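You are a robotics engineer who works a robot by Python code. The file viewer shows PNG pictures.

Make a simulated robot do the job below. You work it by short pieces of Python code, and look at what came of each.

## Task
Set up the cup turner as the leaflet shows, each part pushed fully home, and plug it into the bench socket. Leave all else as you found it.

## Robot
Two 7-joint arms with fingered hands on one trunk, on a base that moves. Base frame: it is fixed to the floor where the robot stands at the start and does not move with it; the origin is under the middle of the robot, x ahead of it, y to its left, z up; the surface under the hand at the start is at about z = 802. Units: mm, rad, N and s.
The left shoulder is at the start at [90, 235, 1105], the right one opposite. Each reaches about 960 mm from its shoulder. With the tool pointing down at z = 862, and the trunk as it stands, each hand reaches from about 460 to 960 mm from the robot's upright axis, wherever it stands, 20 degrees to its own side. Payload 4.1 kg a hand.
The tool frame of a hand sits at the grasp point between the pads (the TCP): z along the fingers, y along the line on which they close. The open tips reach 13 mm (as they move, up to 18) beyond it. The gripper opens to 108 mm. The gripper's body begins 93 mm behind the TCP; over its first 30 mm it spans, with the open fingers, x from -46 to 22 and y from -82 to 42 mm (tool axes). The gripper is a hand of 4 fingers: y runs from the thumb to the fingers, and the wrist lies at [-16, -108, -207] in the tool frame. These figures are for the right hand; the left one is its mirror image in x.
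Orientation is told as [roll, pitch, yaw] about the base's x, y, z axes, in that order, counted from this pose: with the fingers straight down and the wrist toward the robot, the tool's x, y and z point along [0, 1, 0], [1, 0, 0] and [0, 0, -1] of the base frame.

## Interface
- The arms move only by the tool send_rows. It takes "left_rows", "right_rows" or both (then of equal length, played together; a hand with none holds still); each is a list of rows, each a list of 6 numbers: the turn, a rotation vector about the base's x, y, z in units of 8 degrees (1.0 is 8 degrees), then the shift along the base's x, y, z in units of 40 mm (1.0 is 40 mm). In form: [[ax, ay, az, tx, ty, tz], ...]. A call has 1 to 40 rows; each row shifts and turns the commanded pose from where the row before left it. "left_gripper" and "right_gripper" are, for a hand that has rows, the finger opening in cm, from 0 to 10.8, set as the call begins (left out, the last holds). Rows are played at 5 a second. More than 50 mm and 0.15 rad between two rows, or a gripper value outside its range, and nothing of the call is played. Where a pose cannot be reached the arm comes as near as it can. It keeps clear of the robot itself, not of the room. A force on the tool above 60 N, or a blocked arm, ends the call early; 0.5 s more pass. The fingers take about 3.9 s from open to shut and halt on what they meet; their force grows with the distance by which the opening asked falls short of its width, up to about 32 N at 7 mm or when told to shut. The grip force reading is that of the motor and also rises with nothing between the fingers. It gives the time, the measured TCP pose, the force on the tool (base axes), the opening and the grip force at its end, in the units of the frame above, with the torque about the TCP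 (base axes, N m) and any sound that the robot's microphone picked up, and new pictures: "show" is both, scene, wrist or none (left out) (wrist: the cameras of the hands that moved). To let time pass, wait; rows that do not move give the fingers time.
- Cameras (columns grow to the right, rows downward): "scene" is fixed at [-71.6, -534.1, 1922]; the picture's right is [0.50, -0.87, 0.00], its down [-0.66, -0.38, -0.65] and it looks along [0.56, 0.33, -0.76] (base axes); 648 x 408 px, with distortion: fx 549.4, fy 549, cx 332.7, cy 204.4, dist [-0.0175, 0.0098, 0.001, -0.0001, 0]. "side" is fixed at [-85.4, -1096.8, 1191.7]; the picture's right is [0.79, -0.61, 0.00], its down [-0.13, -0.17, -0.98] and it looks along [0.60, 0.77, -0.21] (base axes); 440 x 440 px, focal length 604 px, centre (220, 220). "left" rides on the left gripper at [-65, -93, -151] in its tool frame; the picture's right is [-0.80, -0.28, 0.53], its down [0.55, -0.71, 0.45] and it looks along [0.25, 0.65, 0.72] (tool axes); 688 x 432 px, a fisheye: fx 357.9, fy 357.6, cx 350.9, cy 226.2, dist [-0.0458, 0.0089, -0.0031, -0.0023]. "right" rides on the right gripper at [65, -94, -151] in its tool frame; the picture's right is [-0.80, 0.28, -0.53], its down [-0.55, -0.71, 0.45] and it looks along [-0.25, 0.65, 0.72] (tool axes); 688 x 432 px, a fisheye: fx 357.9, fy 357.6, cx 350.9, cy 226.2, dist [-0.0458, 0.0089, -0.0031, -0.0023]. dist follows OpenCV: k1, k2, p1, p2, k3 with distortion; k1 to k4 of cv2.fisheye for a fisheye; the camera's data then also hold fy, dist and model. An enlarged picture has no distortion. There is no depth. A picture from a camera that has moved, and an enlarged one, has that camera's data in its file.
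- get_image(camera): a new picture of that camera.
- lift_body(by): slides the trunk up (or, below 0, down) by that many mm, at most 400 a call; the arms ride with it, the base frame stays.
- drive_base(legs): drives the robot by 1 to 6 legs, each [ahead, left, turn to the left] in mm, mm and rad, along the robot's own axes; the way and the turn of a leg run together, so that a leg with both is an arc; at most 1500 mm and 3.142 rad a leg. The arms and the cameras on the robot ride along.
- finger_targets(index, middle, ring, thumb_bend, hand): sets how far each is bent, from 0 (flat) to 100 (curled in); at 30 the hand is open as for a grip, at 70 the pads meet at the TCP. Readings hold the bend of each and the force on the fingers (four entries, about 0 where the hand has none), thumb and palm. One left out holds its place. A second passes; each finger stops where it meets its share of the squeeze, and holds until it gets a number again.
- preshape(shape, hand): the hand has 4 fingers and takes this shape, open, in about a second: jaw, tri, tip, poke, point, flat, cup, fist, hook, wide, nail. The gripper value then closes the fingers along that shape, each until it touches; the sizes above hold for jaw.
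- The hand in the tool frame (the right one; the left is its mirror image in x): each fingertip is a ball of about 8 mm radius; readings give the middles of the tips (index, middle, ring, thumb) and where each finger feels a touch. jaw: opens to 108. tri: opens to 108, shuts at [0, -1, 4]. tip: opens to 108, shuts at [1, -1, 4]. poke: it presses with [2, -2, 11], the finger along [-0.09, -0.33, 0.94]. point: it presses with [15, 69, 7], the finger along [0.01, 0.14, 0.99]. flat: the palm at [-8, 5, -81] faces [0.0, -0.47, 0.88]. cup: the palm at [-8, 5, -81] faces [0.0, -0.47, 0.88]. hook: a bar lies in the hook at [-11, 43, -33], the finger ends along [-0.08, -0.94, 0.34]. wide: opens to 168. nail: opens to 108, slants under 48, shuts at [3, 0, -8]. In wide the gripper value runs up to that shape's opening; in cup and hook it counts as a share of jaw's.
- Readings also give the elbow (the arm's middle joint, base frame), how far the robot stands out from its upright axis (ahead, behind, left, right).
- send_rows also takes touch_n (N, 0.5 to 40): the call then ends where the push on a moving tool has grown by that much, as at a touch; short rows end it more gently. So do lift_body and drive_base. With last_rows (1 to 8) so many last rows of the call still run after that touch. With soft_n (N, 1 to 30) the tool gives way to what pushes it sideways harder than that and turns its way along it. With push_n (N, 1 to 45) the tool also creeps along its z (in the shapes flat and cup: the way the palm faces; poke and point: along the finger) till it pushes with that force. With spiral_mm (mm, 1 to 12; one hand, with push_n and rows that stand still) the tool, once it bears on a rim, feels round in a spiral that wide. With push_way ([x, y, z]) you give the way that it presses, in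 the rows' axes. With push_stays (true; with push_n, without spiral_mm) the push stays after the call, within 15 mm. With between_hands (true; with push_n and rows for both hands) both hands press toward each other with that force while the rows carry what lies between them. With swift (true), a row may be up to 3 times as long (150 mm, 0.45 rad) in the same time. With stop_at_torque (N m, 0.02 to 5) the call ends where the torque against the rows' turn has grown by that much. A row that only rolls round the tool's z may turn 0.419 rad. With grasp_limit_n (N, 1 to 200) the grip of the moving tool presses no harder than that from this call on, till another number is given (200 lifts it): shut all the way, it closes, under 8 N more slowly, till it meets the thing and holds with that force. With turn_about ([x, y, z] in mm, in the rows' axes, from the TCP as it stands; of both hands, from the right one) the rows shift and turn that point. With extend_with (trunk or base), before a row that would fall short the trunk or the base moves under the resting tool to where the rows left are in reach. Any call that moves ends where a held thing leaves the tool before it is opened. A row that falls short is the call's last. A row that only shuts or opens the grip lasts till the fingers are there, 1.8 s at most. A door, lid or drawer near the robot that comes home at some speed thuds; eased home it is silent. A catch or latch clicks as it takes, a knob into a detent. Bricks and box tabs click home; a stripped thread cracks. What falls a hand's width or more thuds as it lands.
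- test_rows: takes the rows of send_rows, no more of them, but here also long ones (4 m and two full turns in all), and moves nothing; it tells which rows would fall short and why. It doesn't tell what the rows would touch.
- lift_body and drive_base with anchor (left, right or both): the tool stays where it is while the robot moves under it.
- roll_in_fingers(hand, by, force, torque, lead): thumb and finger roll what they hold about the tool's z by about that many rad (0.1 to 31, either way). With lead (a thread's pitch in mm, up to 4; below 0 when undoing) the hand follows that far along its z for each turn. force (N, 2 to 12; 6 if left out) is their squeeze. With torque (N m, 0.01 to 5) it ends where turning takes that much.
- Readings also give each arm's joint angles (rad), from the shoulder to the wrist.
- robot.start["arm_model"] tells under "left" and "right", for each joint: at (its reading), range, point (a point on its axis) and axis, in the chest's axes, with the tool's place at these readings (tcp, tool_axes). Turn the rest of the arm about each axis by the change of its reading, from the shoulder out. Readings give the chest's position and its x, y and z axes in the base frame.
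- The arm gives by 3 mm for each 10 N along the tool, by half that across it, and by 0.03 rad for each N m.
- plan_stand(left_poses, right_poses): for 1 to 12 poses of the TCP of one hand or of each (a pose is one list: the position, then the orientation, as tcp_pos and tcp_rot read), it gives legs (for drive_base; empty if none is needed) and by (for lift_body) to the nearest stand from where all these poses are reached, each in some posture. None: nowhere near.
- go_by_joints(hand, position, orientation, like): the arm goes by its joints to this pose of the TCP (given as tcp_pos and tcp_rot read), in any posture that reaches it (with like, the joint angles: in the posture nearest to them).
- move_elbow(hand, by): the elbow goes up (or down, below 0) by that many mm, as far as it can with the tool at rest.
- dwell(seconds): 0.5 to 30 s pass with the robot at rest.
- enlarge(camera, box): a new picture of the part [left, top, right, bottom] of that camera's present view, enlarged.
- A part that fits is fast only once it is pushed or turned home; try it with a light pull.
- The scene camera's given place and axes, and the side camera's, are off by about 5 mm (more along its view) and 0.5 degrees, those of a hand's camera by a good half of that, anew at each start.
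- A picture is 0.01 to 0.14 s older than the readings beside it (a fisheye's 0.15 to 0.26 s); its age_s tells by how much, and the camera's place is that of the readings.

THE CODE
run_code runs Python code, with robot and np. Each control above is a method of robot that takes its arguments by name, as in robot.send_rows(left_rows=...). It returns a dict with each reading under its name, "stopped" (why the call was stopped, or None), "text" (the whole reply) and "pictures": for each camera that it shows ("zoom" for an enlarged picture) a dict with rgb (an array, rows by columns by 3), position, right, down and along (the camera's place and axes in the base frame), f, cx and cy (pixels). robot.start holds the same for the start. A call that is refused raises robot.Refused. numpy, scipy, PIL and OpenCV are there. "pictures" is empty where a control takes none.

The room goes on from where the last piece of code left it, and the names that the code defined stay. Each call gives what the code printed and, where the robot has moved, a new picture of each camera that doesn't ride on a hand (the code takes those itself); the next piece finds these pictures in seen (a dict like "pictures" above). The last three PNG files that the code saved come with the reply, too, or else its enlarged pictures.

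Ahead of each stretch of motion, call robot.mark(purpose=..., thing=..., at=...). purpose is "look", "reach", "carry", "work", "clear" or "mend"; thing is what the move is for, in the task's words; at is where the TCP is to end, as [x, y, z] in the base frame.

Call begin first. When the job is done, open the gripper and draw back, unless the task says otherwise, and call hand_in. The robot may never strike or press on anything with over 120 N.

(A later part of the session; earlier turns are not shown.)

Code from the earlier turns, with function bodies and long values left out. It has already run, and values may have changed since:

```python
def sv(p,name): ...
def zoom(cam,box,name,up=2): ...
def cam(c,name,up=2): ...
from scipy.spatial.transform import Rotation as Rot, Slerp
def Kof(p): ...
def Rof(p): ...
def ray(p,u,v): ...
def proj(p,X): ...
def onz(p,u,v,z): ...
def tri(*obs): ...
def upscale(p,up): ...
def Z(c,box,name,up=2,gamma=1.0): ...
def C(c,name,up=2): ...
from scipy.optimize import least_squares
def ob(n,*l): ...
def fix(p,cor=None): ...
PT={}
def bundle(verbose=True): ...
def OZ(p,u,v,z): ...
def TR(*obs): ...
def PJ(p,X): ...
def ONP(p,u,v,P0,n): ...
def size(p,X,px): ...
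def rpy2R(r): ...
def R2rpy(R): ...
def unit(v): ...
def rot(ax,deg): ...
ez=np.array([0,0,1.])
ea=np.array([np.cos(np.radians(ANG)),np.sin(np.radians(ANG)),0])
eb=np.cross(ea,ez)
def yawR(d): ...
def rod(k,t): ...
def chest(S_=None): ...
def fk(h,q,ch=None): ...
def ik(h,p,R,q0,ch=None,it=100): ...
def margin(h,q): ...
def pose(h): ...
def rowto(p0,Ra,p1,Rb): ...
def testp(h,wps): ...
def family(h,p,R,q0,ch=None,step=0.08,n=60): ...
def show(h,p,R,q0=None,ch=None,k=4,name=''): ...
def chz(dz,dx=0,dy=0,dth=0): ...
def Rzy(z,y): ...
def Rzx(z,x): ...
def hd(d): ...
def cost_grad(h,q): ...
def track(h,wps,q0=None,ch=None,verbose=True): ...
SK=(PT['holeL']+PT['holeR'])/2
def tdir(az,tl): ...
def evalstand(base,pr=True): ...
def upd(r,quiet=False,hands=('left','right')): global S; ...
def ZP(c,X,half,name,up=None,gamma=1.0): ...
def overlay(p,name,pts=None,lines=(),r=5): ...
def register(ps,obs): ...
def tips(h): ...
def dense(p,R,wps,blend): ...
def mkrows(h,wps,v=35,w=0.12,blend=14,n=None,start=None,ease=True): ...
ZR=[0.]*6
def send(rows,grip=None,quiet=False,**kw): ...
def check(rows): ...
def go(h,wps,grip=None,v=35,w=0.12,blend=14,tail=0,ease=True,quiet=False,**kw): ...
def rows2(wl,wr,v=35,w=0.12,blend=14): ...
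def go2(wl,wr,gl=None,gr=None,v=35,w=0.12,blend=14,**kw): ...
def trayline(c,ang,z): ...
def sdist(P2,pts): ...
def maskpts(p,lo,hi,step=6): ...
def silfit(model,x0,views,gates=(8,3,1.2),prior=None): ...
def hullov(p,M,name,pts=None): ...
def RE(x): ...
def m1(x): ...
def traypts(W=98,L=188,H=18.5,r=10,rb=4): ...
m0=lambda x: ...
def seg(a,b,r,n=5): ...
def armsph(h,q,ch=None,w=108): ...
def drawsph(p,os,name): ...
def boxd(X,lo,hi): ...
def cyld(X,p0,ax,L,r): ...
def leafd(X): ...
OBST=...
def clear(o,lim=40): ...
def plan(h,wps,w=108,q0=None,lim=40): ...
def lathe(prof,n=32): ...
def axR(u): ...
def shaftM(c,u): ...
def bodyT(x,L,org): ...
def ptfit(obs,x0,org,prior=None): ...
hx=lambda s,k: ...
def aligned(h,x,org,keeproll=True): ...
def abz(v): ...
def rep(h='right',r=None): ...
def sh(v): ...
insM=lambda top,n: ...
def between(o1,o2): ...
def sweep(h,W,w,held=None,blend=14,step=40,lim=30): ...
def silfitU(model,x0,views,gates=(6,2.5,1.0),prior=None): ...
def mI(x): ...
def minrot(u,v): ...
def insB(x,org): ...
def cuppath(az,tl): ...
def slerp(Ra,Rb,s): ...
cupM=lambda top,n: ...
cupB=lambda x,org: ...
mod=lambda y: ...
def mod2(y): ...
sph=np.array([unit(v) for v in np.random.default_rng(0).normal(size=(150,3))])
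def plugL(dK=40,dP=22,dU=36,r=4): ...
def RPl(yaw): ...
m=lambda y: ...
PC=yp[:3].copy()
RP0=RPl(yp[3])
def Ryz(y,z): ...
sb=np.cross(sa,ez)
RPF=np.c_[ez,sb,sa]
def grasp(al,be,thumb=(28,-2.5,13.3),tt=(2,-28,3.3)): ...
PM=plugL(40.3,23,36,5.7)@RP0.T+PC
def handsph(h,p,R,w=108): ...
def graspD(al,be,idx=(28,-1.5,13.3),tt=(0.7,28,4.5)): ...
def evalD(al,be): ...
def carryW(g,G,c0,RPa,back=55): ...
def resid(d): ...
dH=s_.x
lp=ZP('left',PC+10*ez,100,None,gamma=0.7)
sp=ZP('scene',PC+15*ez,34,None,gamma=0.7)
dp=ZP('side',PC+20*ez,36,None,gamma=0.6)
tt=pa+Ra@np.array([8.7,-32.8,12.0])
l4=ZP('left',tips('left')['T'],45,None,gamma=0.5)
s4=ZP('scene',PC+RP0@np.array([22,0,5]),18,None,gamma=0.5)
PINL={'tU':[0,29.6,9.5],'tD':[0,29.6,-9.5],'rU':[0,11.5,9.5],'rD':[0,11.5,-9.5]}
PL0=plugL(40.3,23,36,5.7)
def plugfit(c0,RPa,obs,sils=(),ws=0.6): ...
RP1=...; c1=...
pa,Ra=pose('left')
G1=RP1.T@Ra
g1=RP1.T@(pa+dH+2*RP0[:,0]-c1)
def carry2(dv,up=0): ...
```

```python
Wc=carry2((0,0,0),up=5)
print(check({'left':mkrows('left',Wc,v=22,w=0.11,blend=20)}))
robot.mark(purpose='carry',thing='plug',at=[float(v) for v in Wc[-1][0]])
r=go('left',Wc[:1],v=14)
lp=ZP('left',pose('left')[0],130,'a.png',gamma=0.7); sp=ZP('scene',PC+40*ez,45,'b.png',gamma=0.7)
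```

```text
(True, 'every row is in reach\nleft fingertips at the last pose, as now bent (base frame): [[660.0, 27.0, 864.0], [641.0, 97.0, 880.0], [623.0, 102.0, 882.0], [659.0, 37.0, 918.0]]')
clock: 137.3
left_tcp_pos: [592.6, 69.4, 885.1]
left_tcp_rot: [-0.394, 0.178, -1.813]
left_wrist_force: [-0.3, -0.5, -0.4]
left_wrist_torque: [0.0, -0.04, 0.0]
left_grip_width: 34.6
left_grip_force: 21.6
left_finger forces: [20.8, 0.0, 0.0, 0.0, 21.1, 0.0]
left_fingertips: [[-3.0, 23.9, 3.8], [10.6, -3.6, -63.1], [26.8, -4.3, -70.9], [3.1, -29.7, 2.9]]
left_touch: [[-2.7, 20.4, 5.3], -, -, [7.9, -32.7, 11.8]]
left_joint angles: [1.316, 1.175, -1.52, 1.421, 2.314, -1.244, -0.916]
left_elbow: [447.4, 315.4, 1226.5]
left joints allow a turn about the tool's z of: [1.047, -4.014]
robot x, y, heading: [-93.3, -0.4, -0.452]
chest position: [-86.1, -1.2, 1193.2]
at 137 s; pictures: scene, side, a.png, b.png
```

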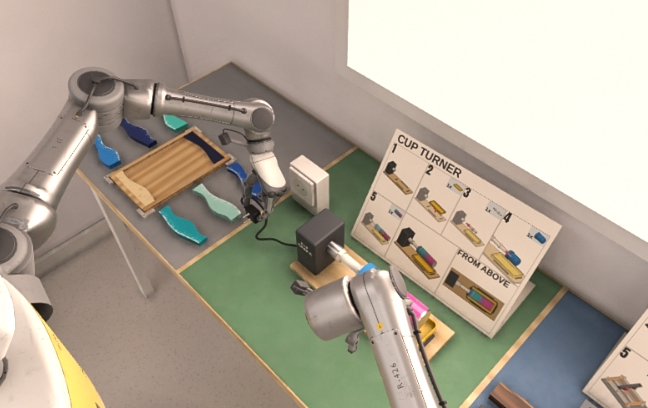

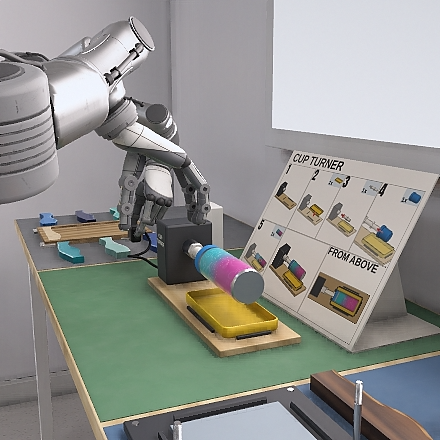

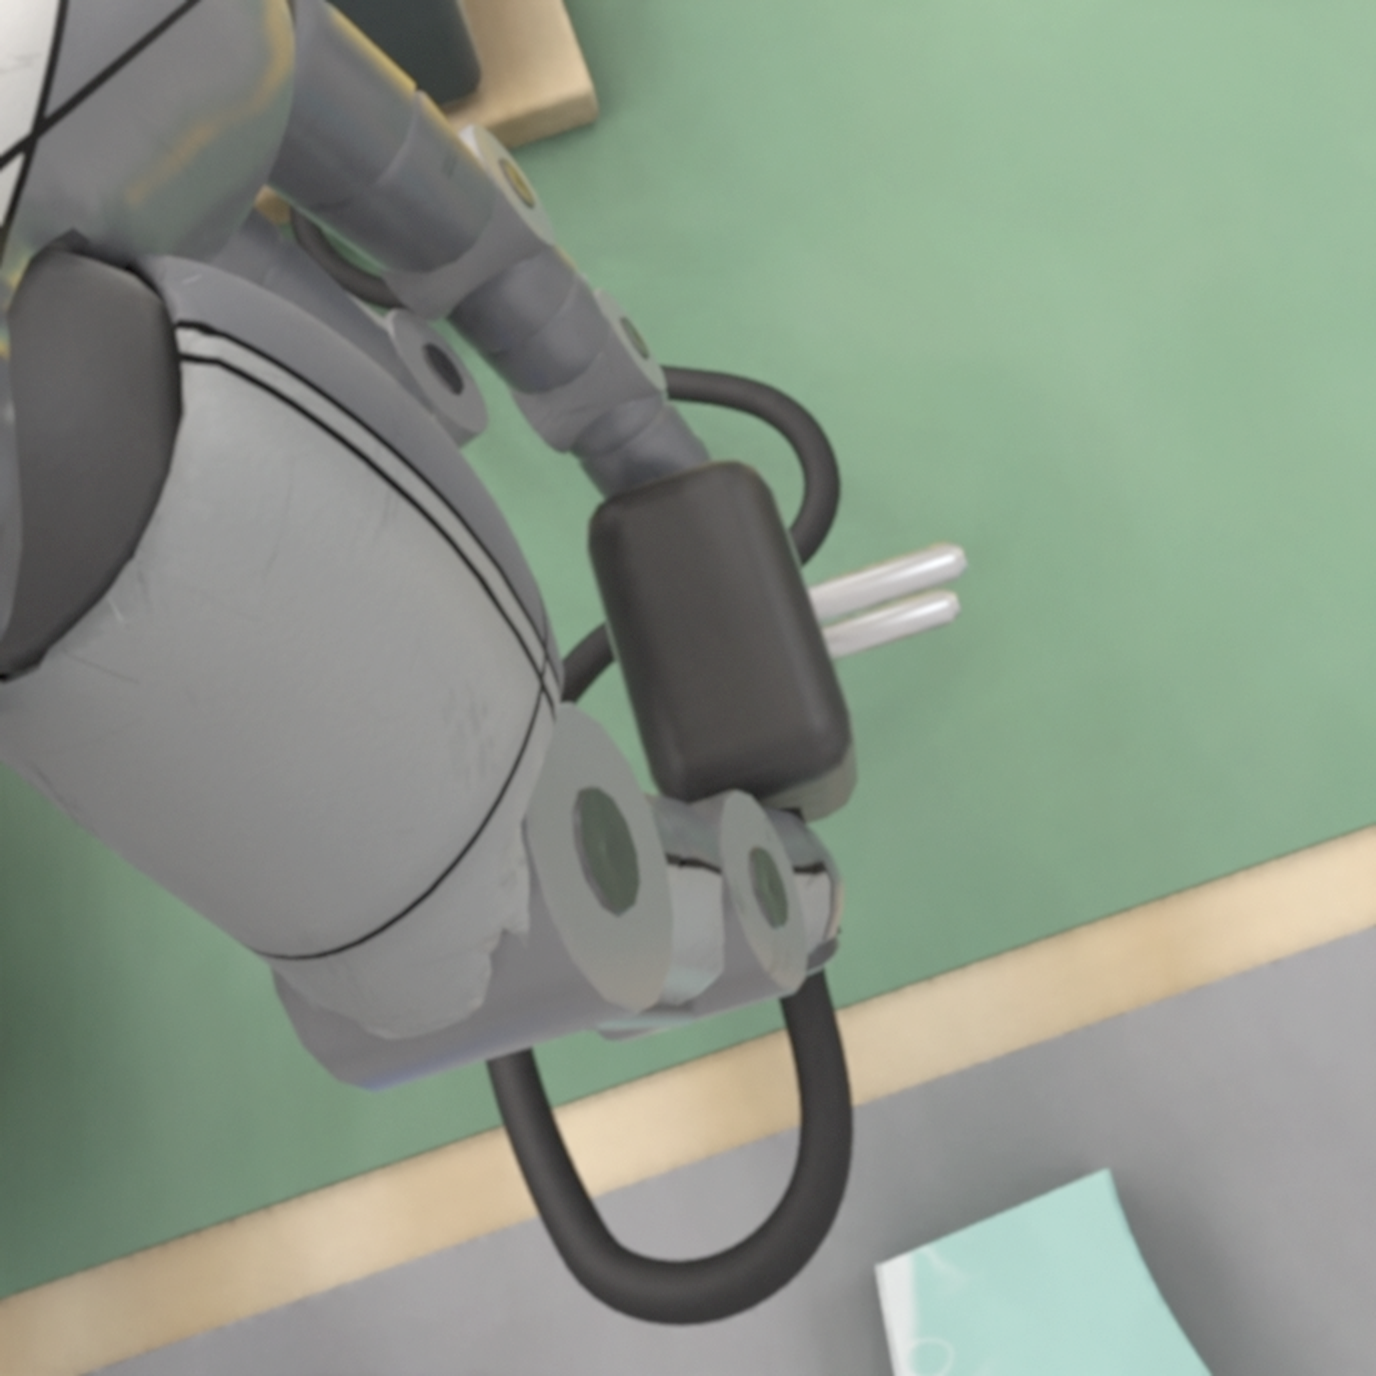

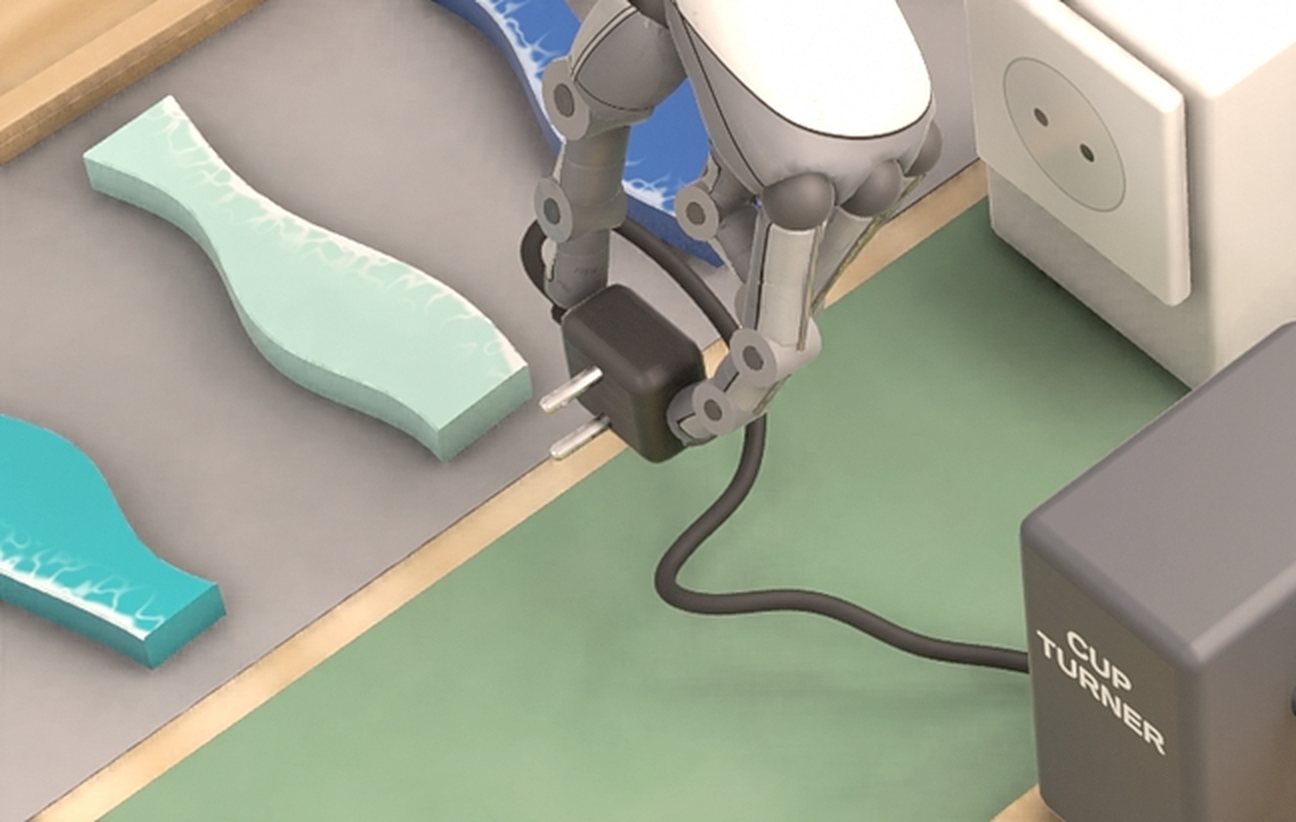

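```python
r=go('left',Wc[1:],v=22,w=0.11,blend=20,touch_n=5)
print(pose('left')[0]-Wc[-1][0])
cE=SK-52*sb
lp=ZP('left',SK-28*sb,75,'a.png',gamma=0.7); sp=ZP('scene',SK-35*sb,34,'b.png',gamma=0.7); rp=Z('right',[20,0,130,80],'c.png',gamma=0.7)
```

```text
clock: 144.6
left_tcp_pos: [657.4, 37.9, 888.4]
left_tcp_rot: [2.528, 1.359, -2.054]
left_wrist_force: [0.1, 0.5, -0.6]
left_wrist_torque: [0.01, 0.03, 0.01]
left_grip_width: 32.9
left_grip_force: 22.2
left_finger forces: [20.5, 0.0, 0.0, 0.0, 20.2, 0.0]
left_fingertips: [[0.0, 23.5, 4.6], [8.3, -3.3, -63.9], [26.8, -4.3, -70.9], [3.1, -29.7, 2.9]]
left_touch: [[-0.4, 20.4, 5.3], -, -, [8.5, -33.6, 11.8]]
left_joint angles: [0.545, 1.265, -0.766, 1.545, 2.473, -0.723, 1.883]
left_elbow: [360.9, 429.3, 1106.4]
left joints allow a turn about the tool's z of: [3.316, -1.222]
robot x, y, heading: [-93.3, -0.4, -0.452]
chest position: [-86.6, 0.7, 1191.8]
[-0.84  2.51  2.24]
at 145 s; pictures: scene, side, a.png, b.png, c.png
```

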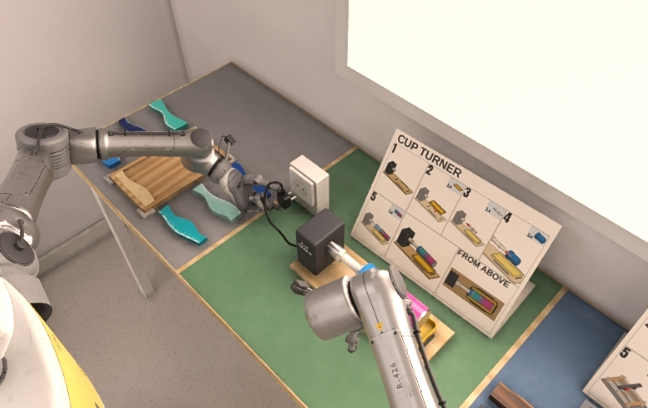

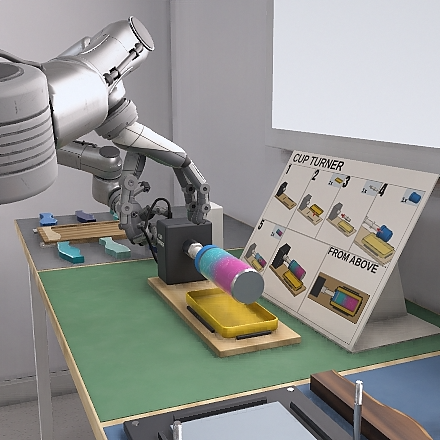

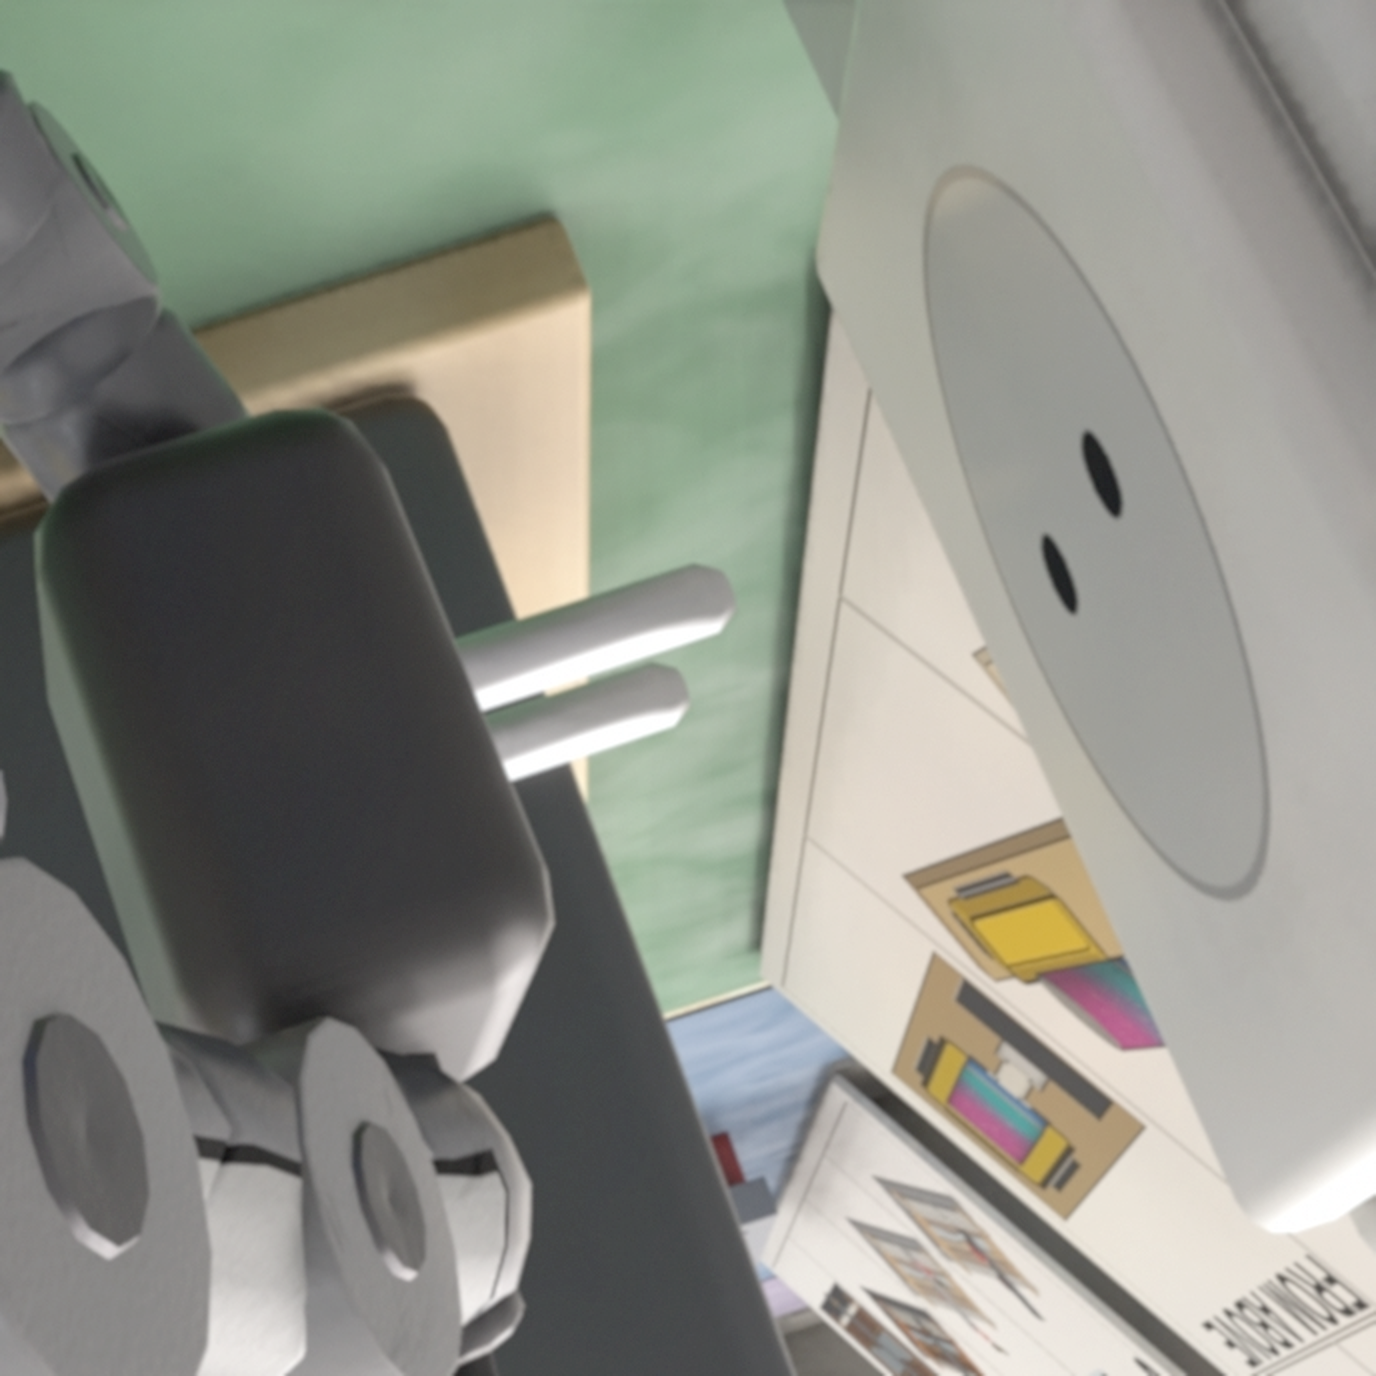

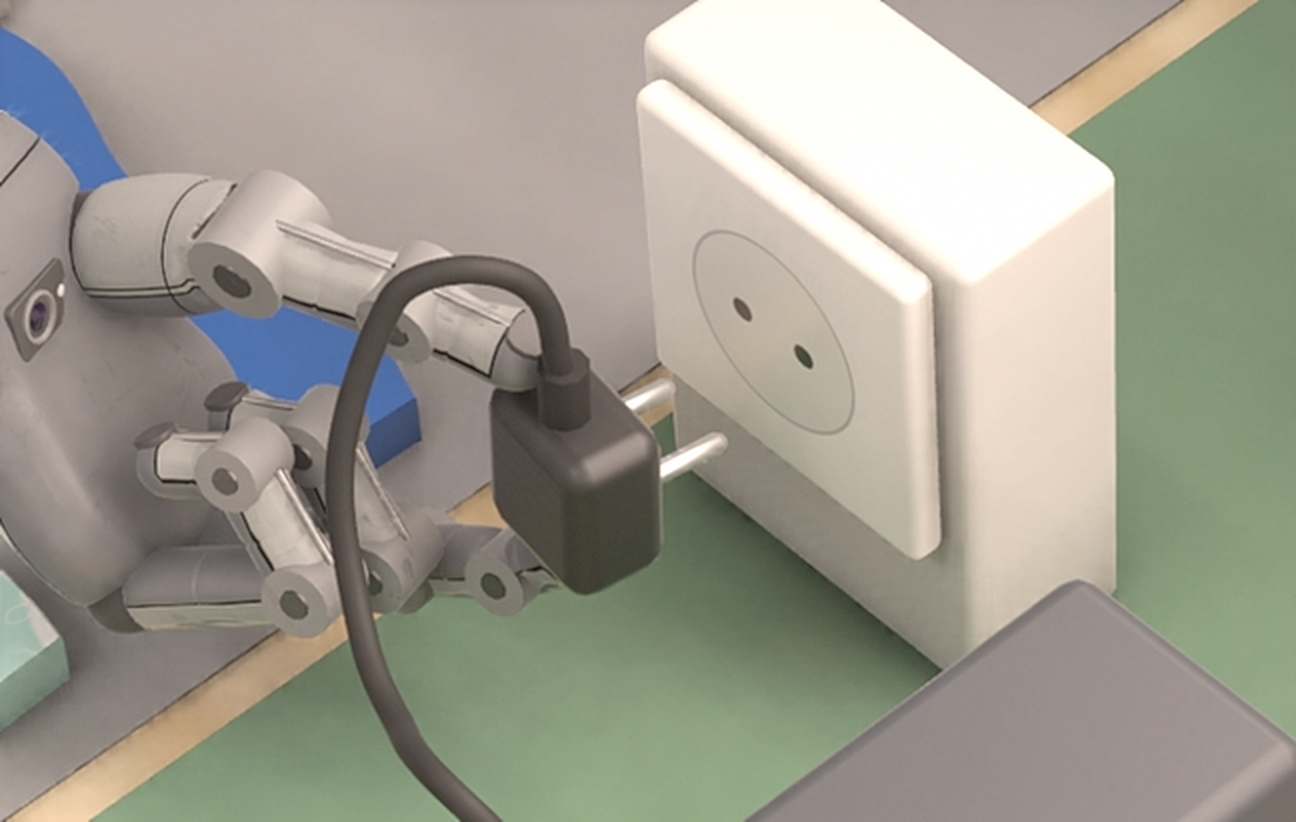

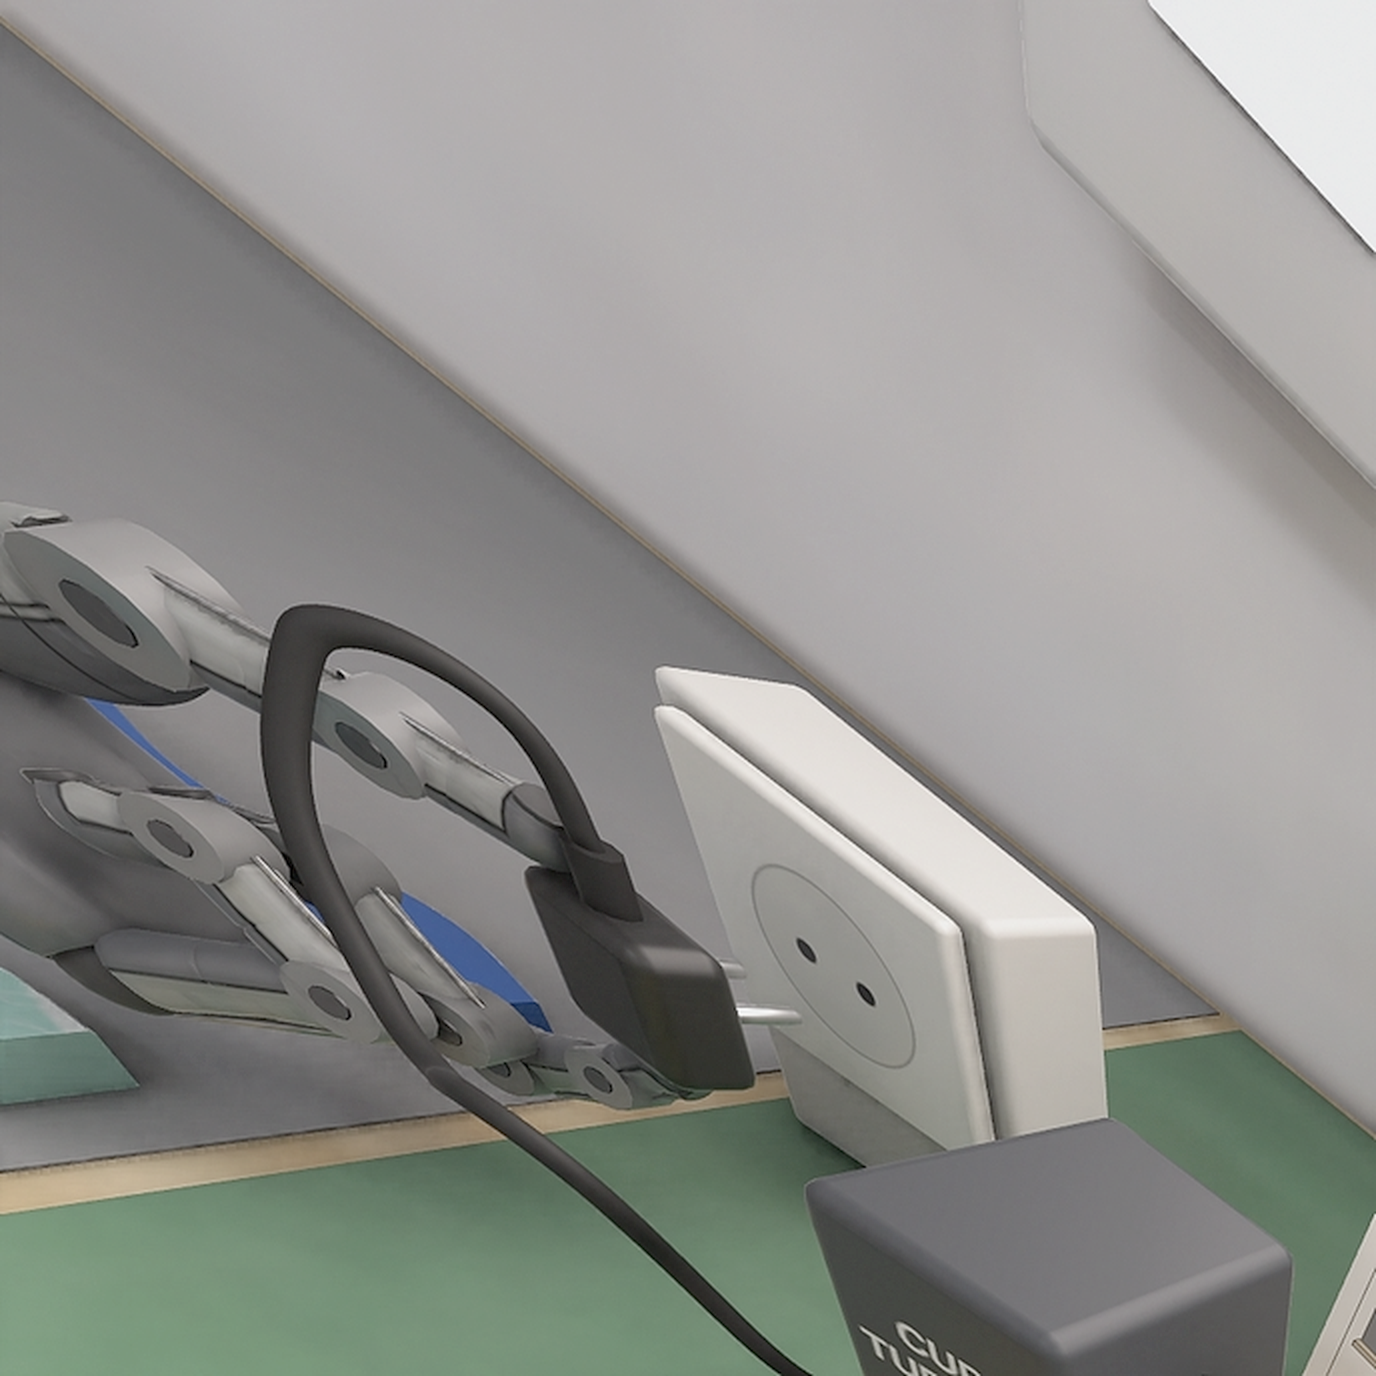

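```python
register([lp],[(lp,'holeL',1102,474),(lp,'holeR',1060,574)])
register([rp],[(rp,'holeL',807,950),(rp,'holeR',866,993)])
print(PJ(sp,PT['holeL']),PJ(sp,PT['holeR']))
th_=np.linspace(0,2*np.pi,24,endpoint=False)
def pinL(u,L=30.2,r=2.3): return np.vstack([np.c_[rr_*np.cos(th_),np.full(24,P_),u+rr_*np.sin(th_)] for P_,rr_ in((11,r),(L-2,r),(L,1.1))])
def plugfit2(c0,RPa,sils,free=False,dims=(40.3,23,36,5.7,30.2,2.3)):
    V=[(fix(p_),k,np.array(P_,float)) for p_,k,P_ in sils]
    def un(x): return c0+RPa@x[:3],RPa@Rot.from_rotvec(np.radians(x[3:6])).as_matrix()
    def mods(x):
        d=np.array(dims)+(x[6:] if free else 0); c,Rr=un(x)
        return {k:L@Rr.T+c for k,L in(('B',plugL(*d[:4])),('U',pinL(9.5,*d[4:])),('D',pinL(-9.5,*d[4:])))}
    def res(x):
        Ms=mods(x); c=un(x)[0]
        return np.concatenate([(1 if k=='B' else 1.5)*sdist(proj(q,Ms[k]),P_)*((c-q['position'])@q['along'])/q['f'] for q,k,P_ in V]+([0.4*x[6:]] if free else []))
    s=least_squares(res,np.zeros(12 if free else 6),loss='soft_l1',f_scale=0.4); print('KPU shift, rot',s.x,'rms',s.fun.std().round(2),'max',np.abs(s.fun).max().round(2)); return un(s.x)+(list(mods(s.x).values()),s.x)
sils=[(lp,'B',[(290,409),(345,416),(380,457),(420,550),(450,622),(520,800),(545,868),(554,920),(520,1000),(497,1055),(200,433),(100,467),(60,493),(36,540),(40,620),(48,700),(90,830),(130,950)]),
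(lp,'U',[(470,633),(600,593),(690,565),(718,570),(735,604),(720,630),(600,671),(490,708)]),
(lp,'D',[(560,690),(650,663),(677,668),(690,700),(675,724),(600,750),(520,778)]),
(sp,'B',[(491,405),(492,450),(494,500),(530,545),(570,588),(590,595),(620,580),(655,558),(663,540),(661,500),(657,440),(620,400)]),
(sp,'U',[(630,395),(660,380),(675,385),(668,400),(642,414)]),
(sp,'D',[(670,455),(710,434),(726,438),(718,454),(670,479)]),
(rp,'B',[(526,875),(545,935),(568,995),(620,1043),(675,1088),(720,1090),(754,1080),(735,1010),(718,962),(660,912)]),
(rp,'D',[(750,1006),(790,1008),(803,1018),(790,1024),(750,1023)]),(rp,'U',[(747,970),(730,961),(730,977)])]
c2,RP2,Ms,xx=plugfit2(SK-52*sb,RPF,sils,free=True); DIM=np.array((40.3,23,36,5.7,30.2,2.3))+xx[6:]
print('tips rel holes KPU',RPF.T@(c2+RP2@[0,DIM[4],9.5]-PT['holeL']),RPF.T@(c2+RP2@[0,DIM[4],-9.5]-PT['holeR']))
hullov(lp,Ms,'a.png'); hullov(sp,Ms,'b.png'); hullov(rp,Ms,'c.png')
```

```text
left#5 [ 0.05 -0.15  0.01] [-1.94 -0.53  0.71] res [0.11 0.06]
right#6 [-0.06 -0.02 -0.09] [-0.26  0.51  0.11] res [0.13 0.14]
[[741.63 309.58]] [[803.37 356.67]]
KPU shift, rot [-0.25 -4.23 -0.31 -7.71  0.16  2.54  0.16  1.45 -0.1   0.96  0.87 -0.03] rms 0.39 max 1.02
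tips rel holes KPU [ -1.6  -24.17  -4.63] [ -1.66 -26.77  -4.31]
at 145 s; pictures: a.png, b.png, c.png
```

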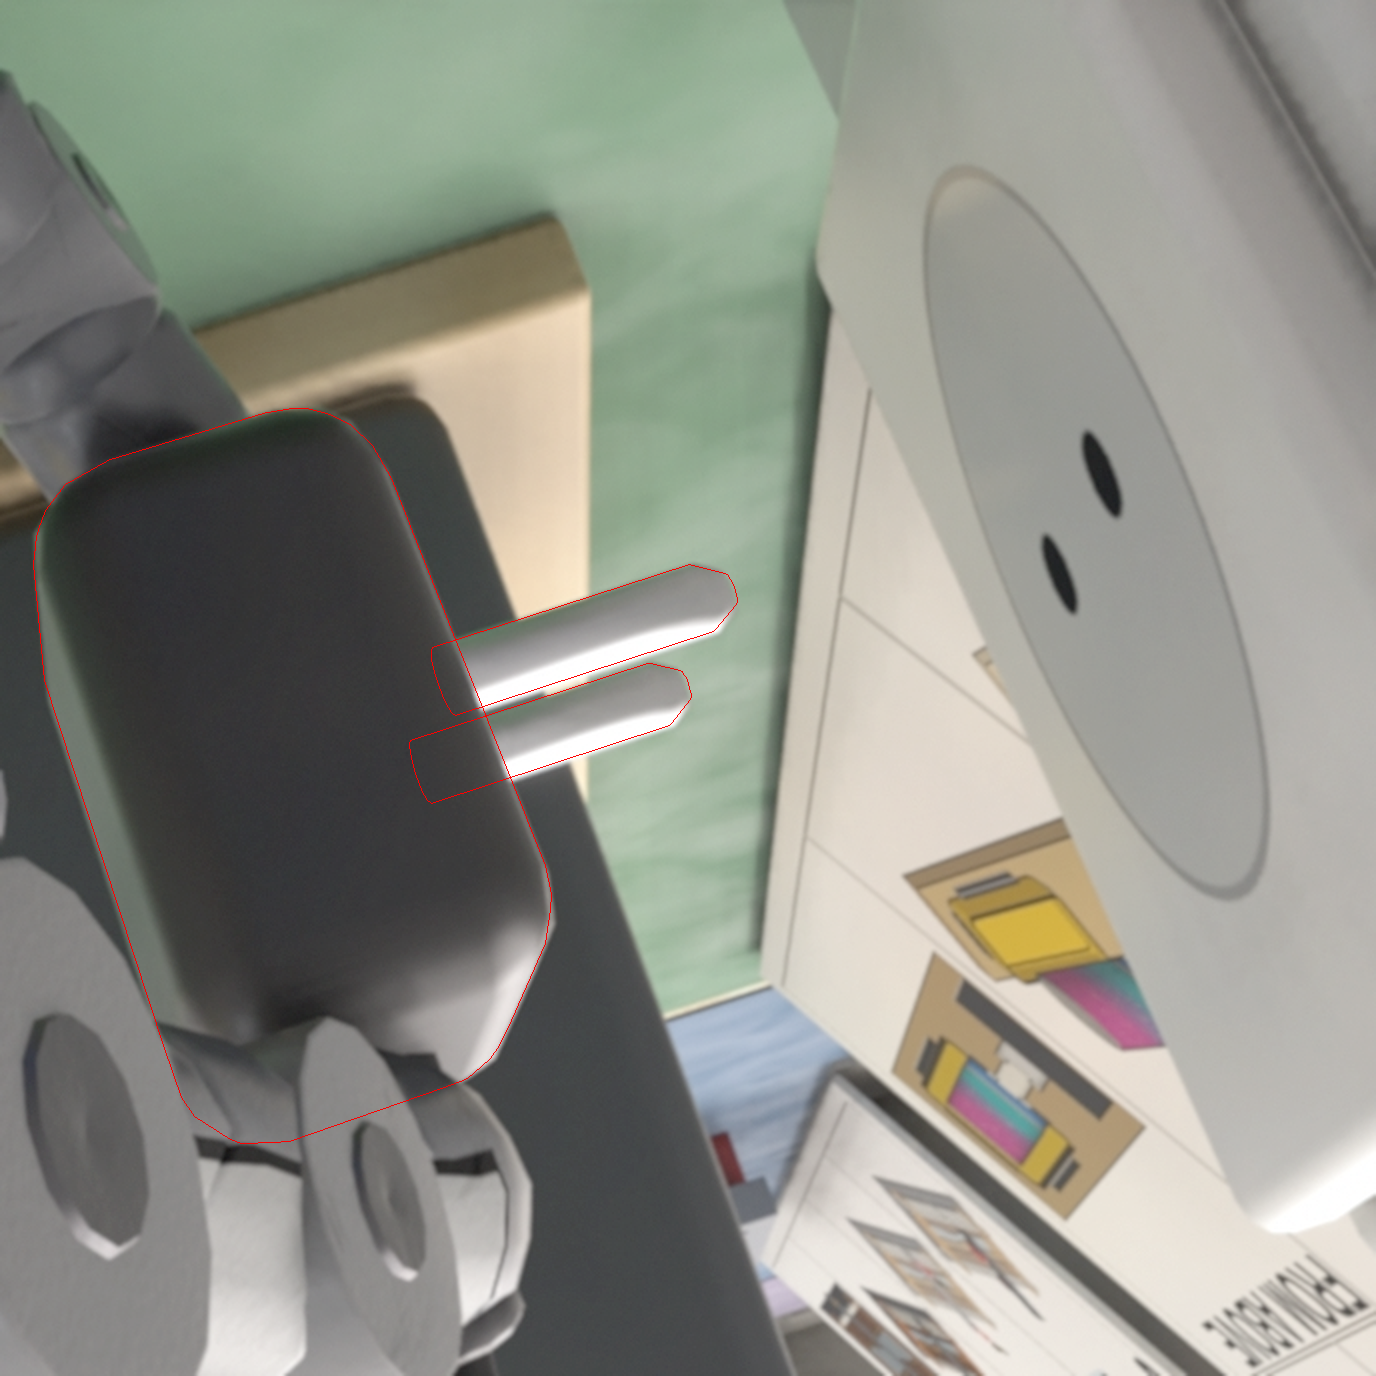

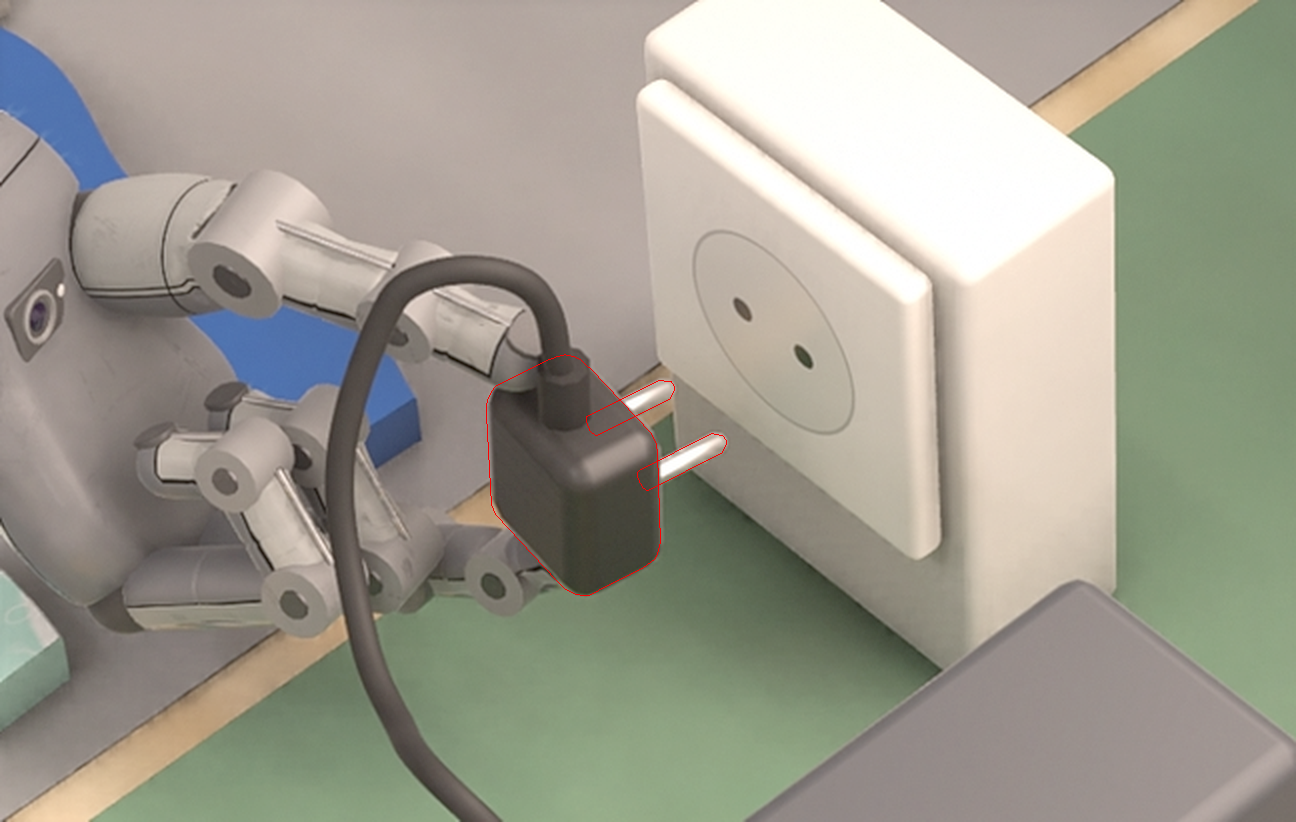

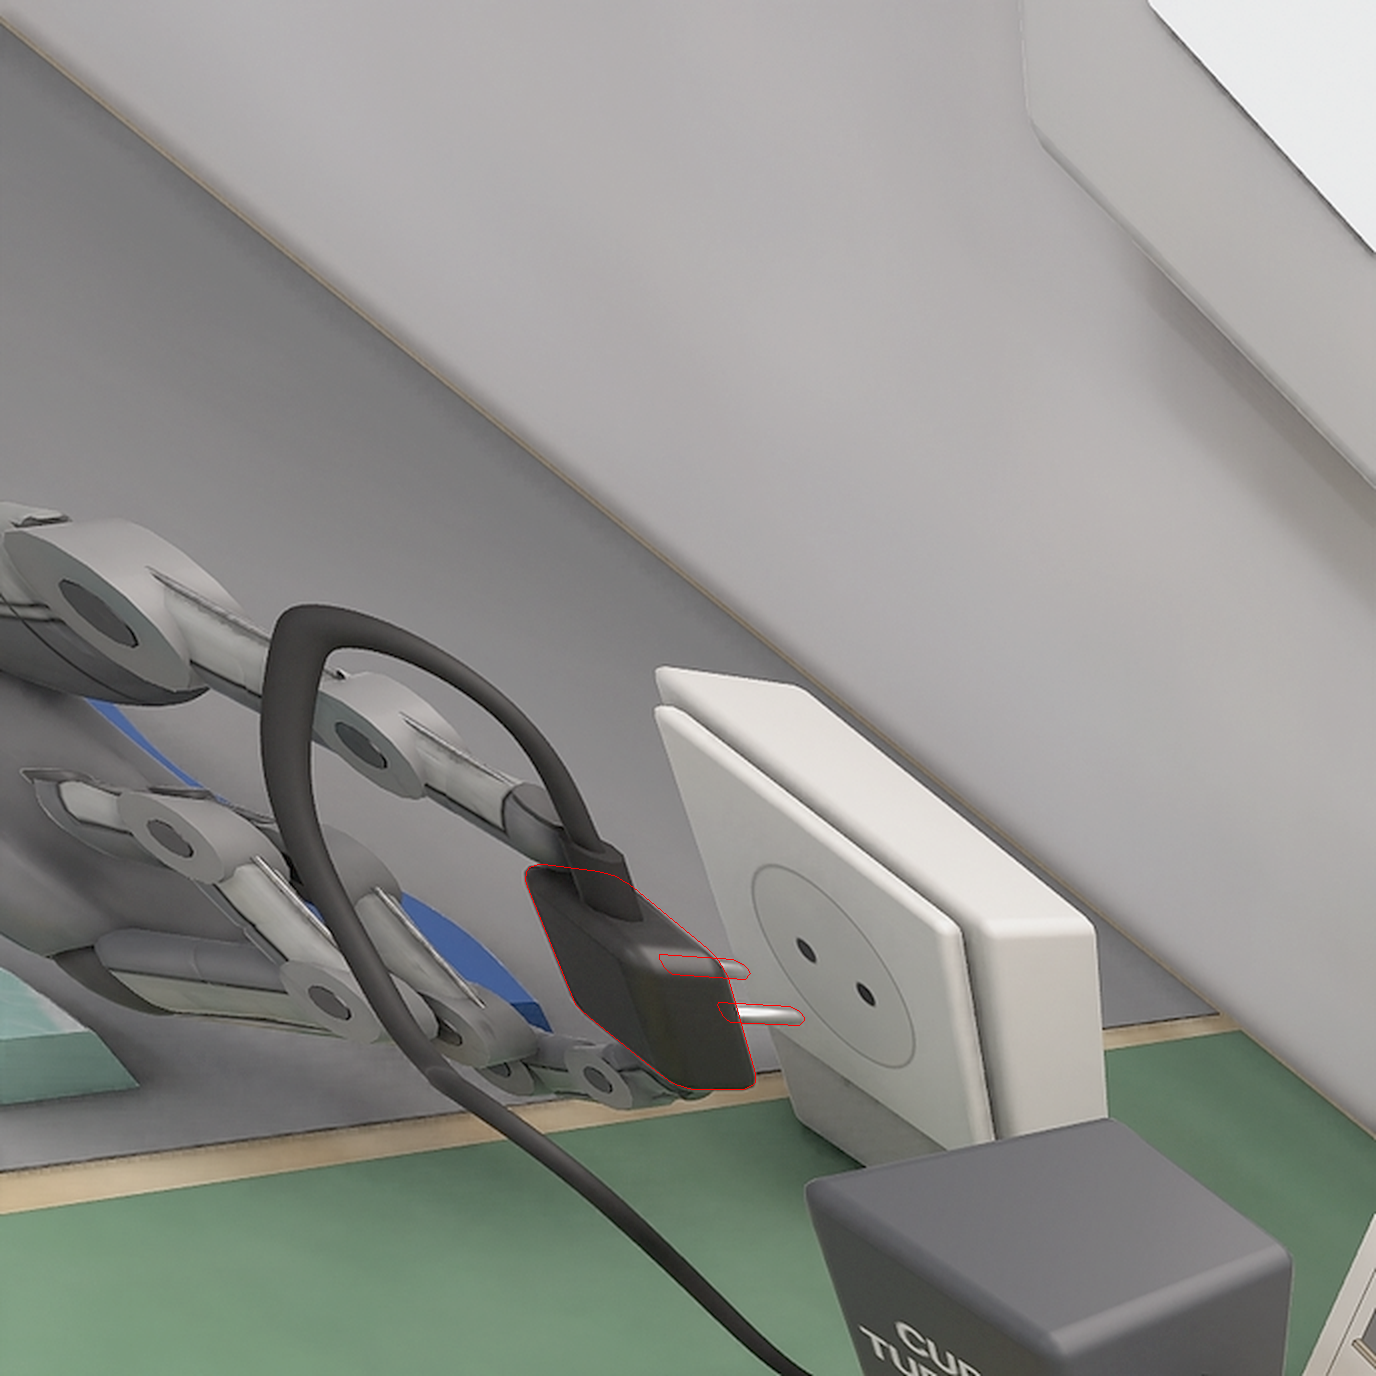

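```python
def plugaim(c,RPc,over=0):
    p_,R_=pose('left'); tipm=c+RPc@[0,DIM[4],0]; D=rot(ez,over)@RPF@RPc.T
    return lambda s:(SK+s*sb+D@(p_-tipm),D@R_)
fp=plugaim(c2,RP2,1.0)
sweep('left',[fp(-12),fp(-4),fp(19)],38,blend=3,step=12)
robot.mark(purpose='carry',thing='plug',at=[float(v) for v in fp(-4)[0]])
r=go('left',[fp(-12),fp(-4)],v=6,w=0.05,blend=3,touch_n=4)
print(RPF.T@(pose('left')[0]-fp(-4)[0]))
lp=ZP('left',SK-15*sb,60,None,gamma=0.7); sp=ZP('scene',SK-15*sb,18,None,gamma=0.7); rp=Z('right',[55,0,115,45],None,gamma=0.7)
def plugM(c,Rr): return [L@Rr.T+c for L in(plugL(*DIM[:4]),pinL(9.5,*DIM[4:]),pinL(-9.5,*DIM[4:]))]
Ms=plugM(SK-(4+DIM[4])*sb,RPF)
for p_,n_ in((lp,'a.png'),(sp,'b.png'),(rp,'c.png')): hullov(p_,Ms,n_,{k:PT[k] for k in('holeL','holeR')})
```

```text
err 0.000 margin 0.41
[660.  37. 888.] m 0.41 elb [ 361.  433. 1100.] table-fingers 25, wave-fingers 16 | other 
[663.  36. 888.] m 0.43 elb [ 358.  436. 1099.] table-fingers 25, wave-fingers 15 | other 
[666.  35. 889.] m 0.45 elb [ 356.  438. 1099.] table-fingers 24, wave-fingers 15 | other 
[670.  34. 889.] m 0.47 elb [ 355.  439. 1099.] table-fingers 24, wave-fingers 14 | other 
[681.  31. 889.] m 0.49 elb [ 360.  431. 1094.] table-fingers 24, socket-fingers 21, wave-fingers 11 | other 
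[693.  28. 889.] m 0.51 elb [ 366.  423. 1088.] table-fingers 24, socket-fingers 9, wave-fingers 11 | other 
[698.  26. 889.] m 0.52 elb [ 367.  419. 1085.] table-fingers 24, socket-fingers 4, wave-fingers 11 | other 
clock: 146.3
left_tcp_pos: [676.6, 31.1, 888.1]
left_tcp_rot: [2.722, 1.361, -1.721]
left_wrist_force: [0.6, 0.4, -0.4]
left_wrist_torque: [-0.05, 0.02, -0.06]
left_grip_width: 32.9
left_grip_force: 21.6
left_finger forces: [20.5, 0.0, 0.1, 0.1, 20.2, 0.0]
left_fingertips: [[0.0, 23.5, 4.6], [8.3, -3.3, -63.9], [26.8, -4.3, -70.9], [3.1, -29.7, 2.9]]
left_touch: [[1.0, 20.3, 4.9], -, -, [8.0, -33.2, 12.1]]
left_joint angles: [0.543, 1.278, -0.803, 1.618, 2.436, -0.501, 1.957]
left_elbow: [359.6, 435.4, 1106.9]
left joints allow a turn about the tool's z of: [3.316, -1.396]
robot x, y, heading: [-93.3, -0.4, -0.452]
chest position: [-86.6, 0.7, 1191.8]
[-0.43  1.17 -0.99]
at 146 s; pictures: scene, side, a.png, b.png, c.png
```

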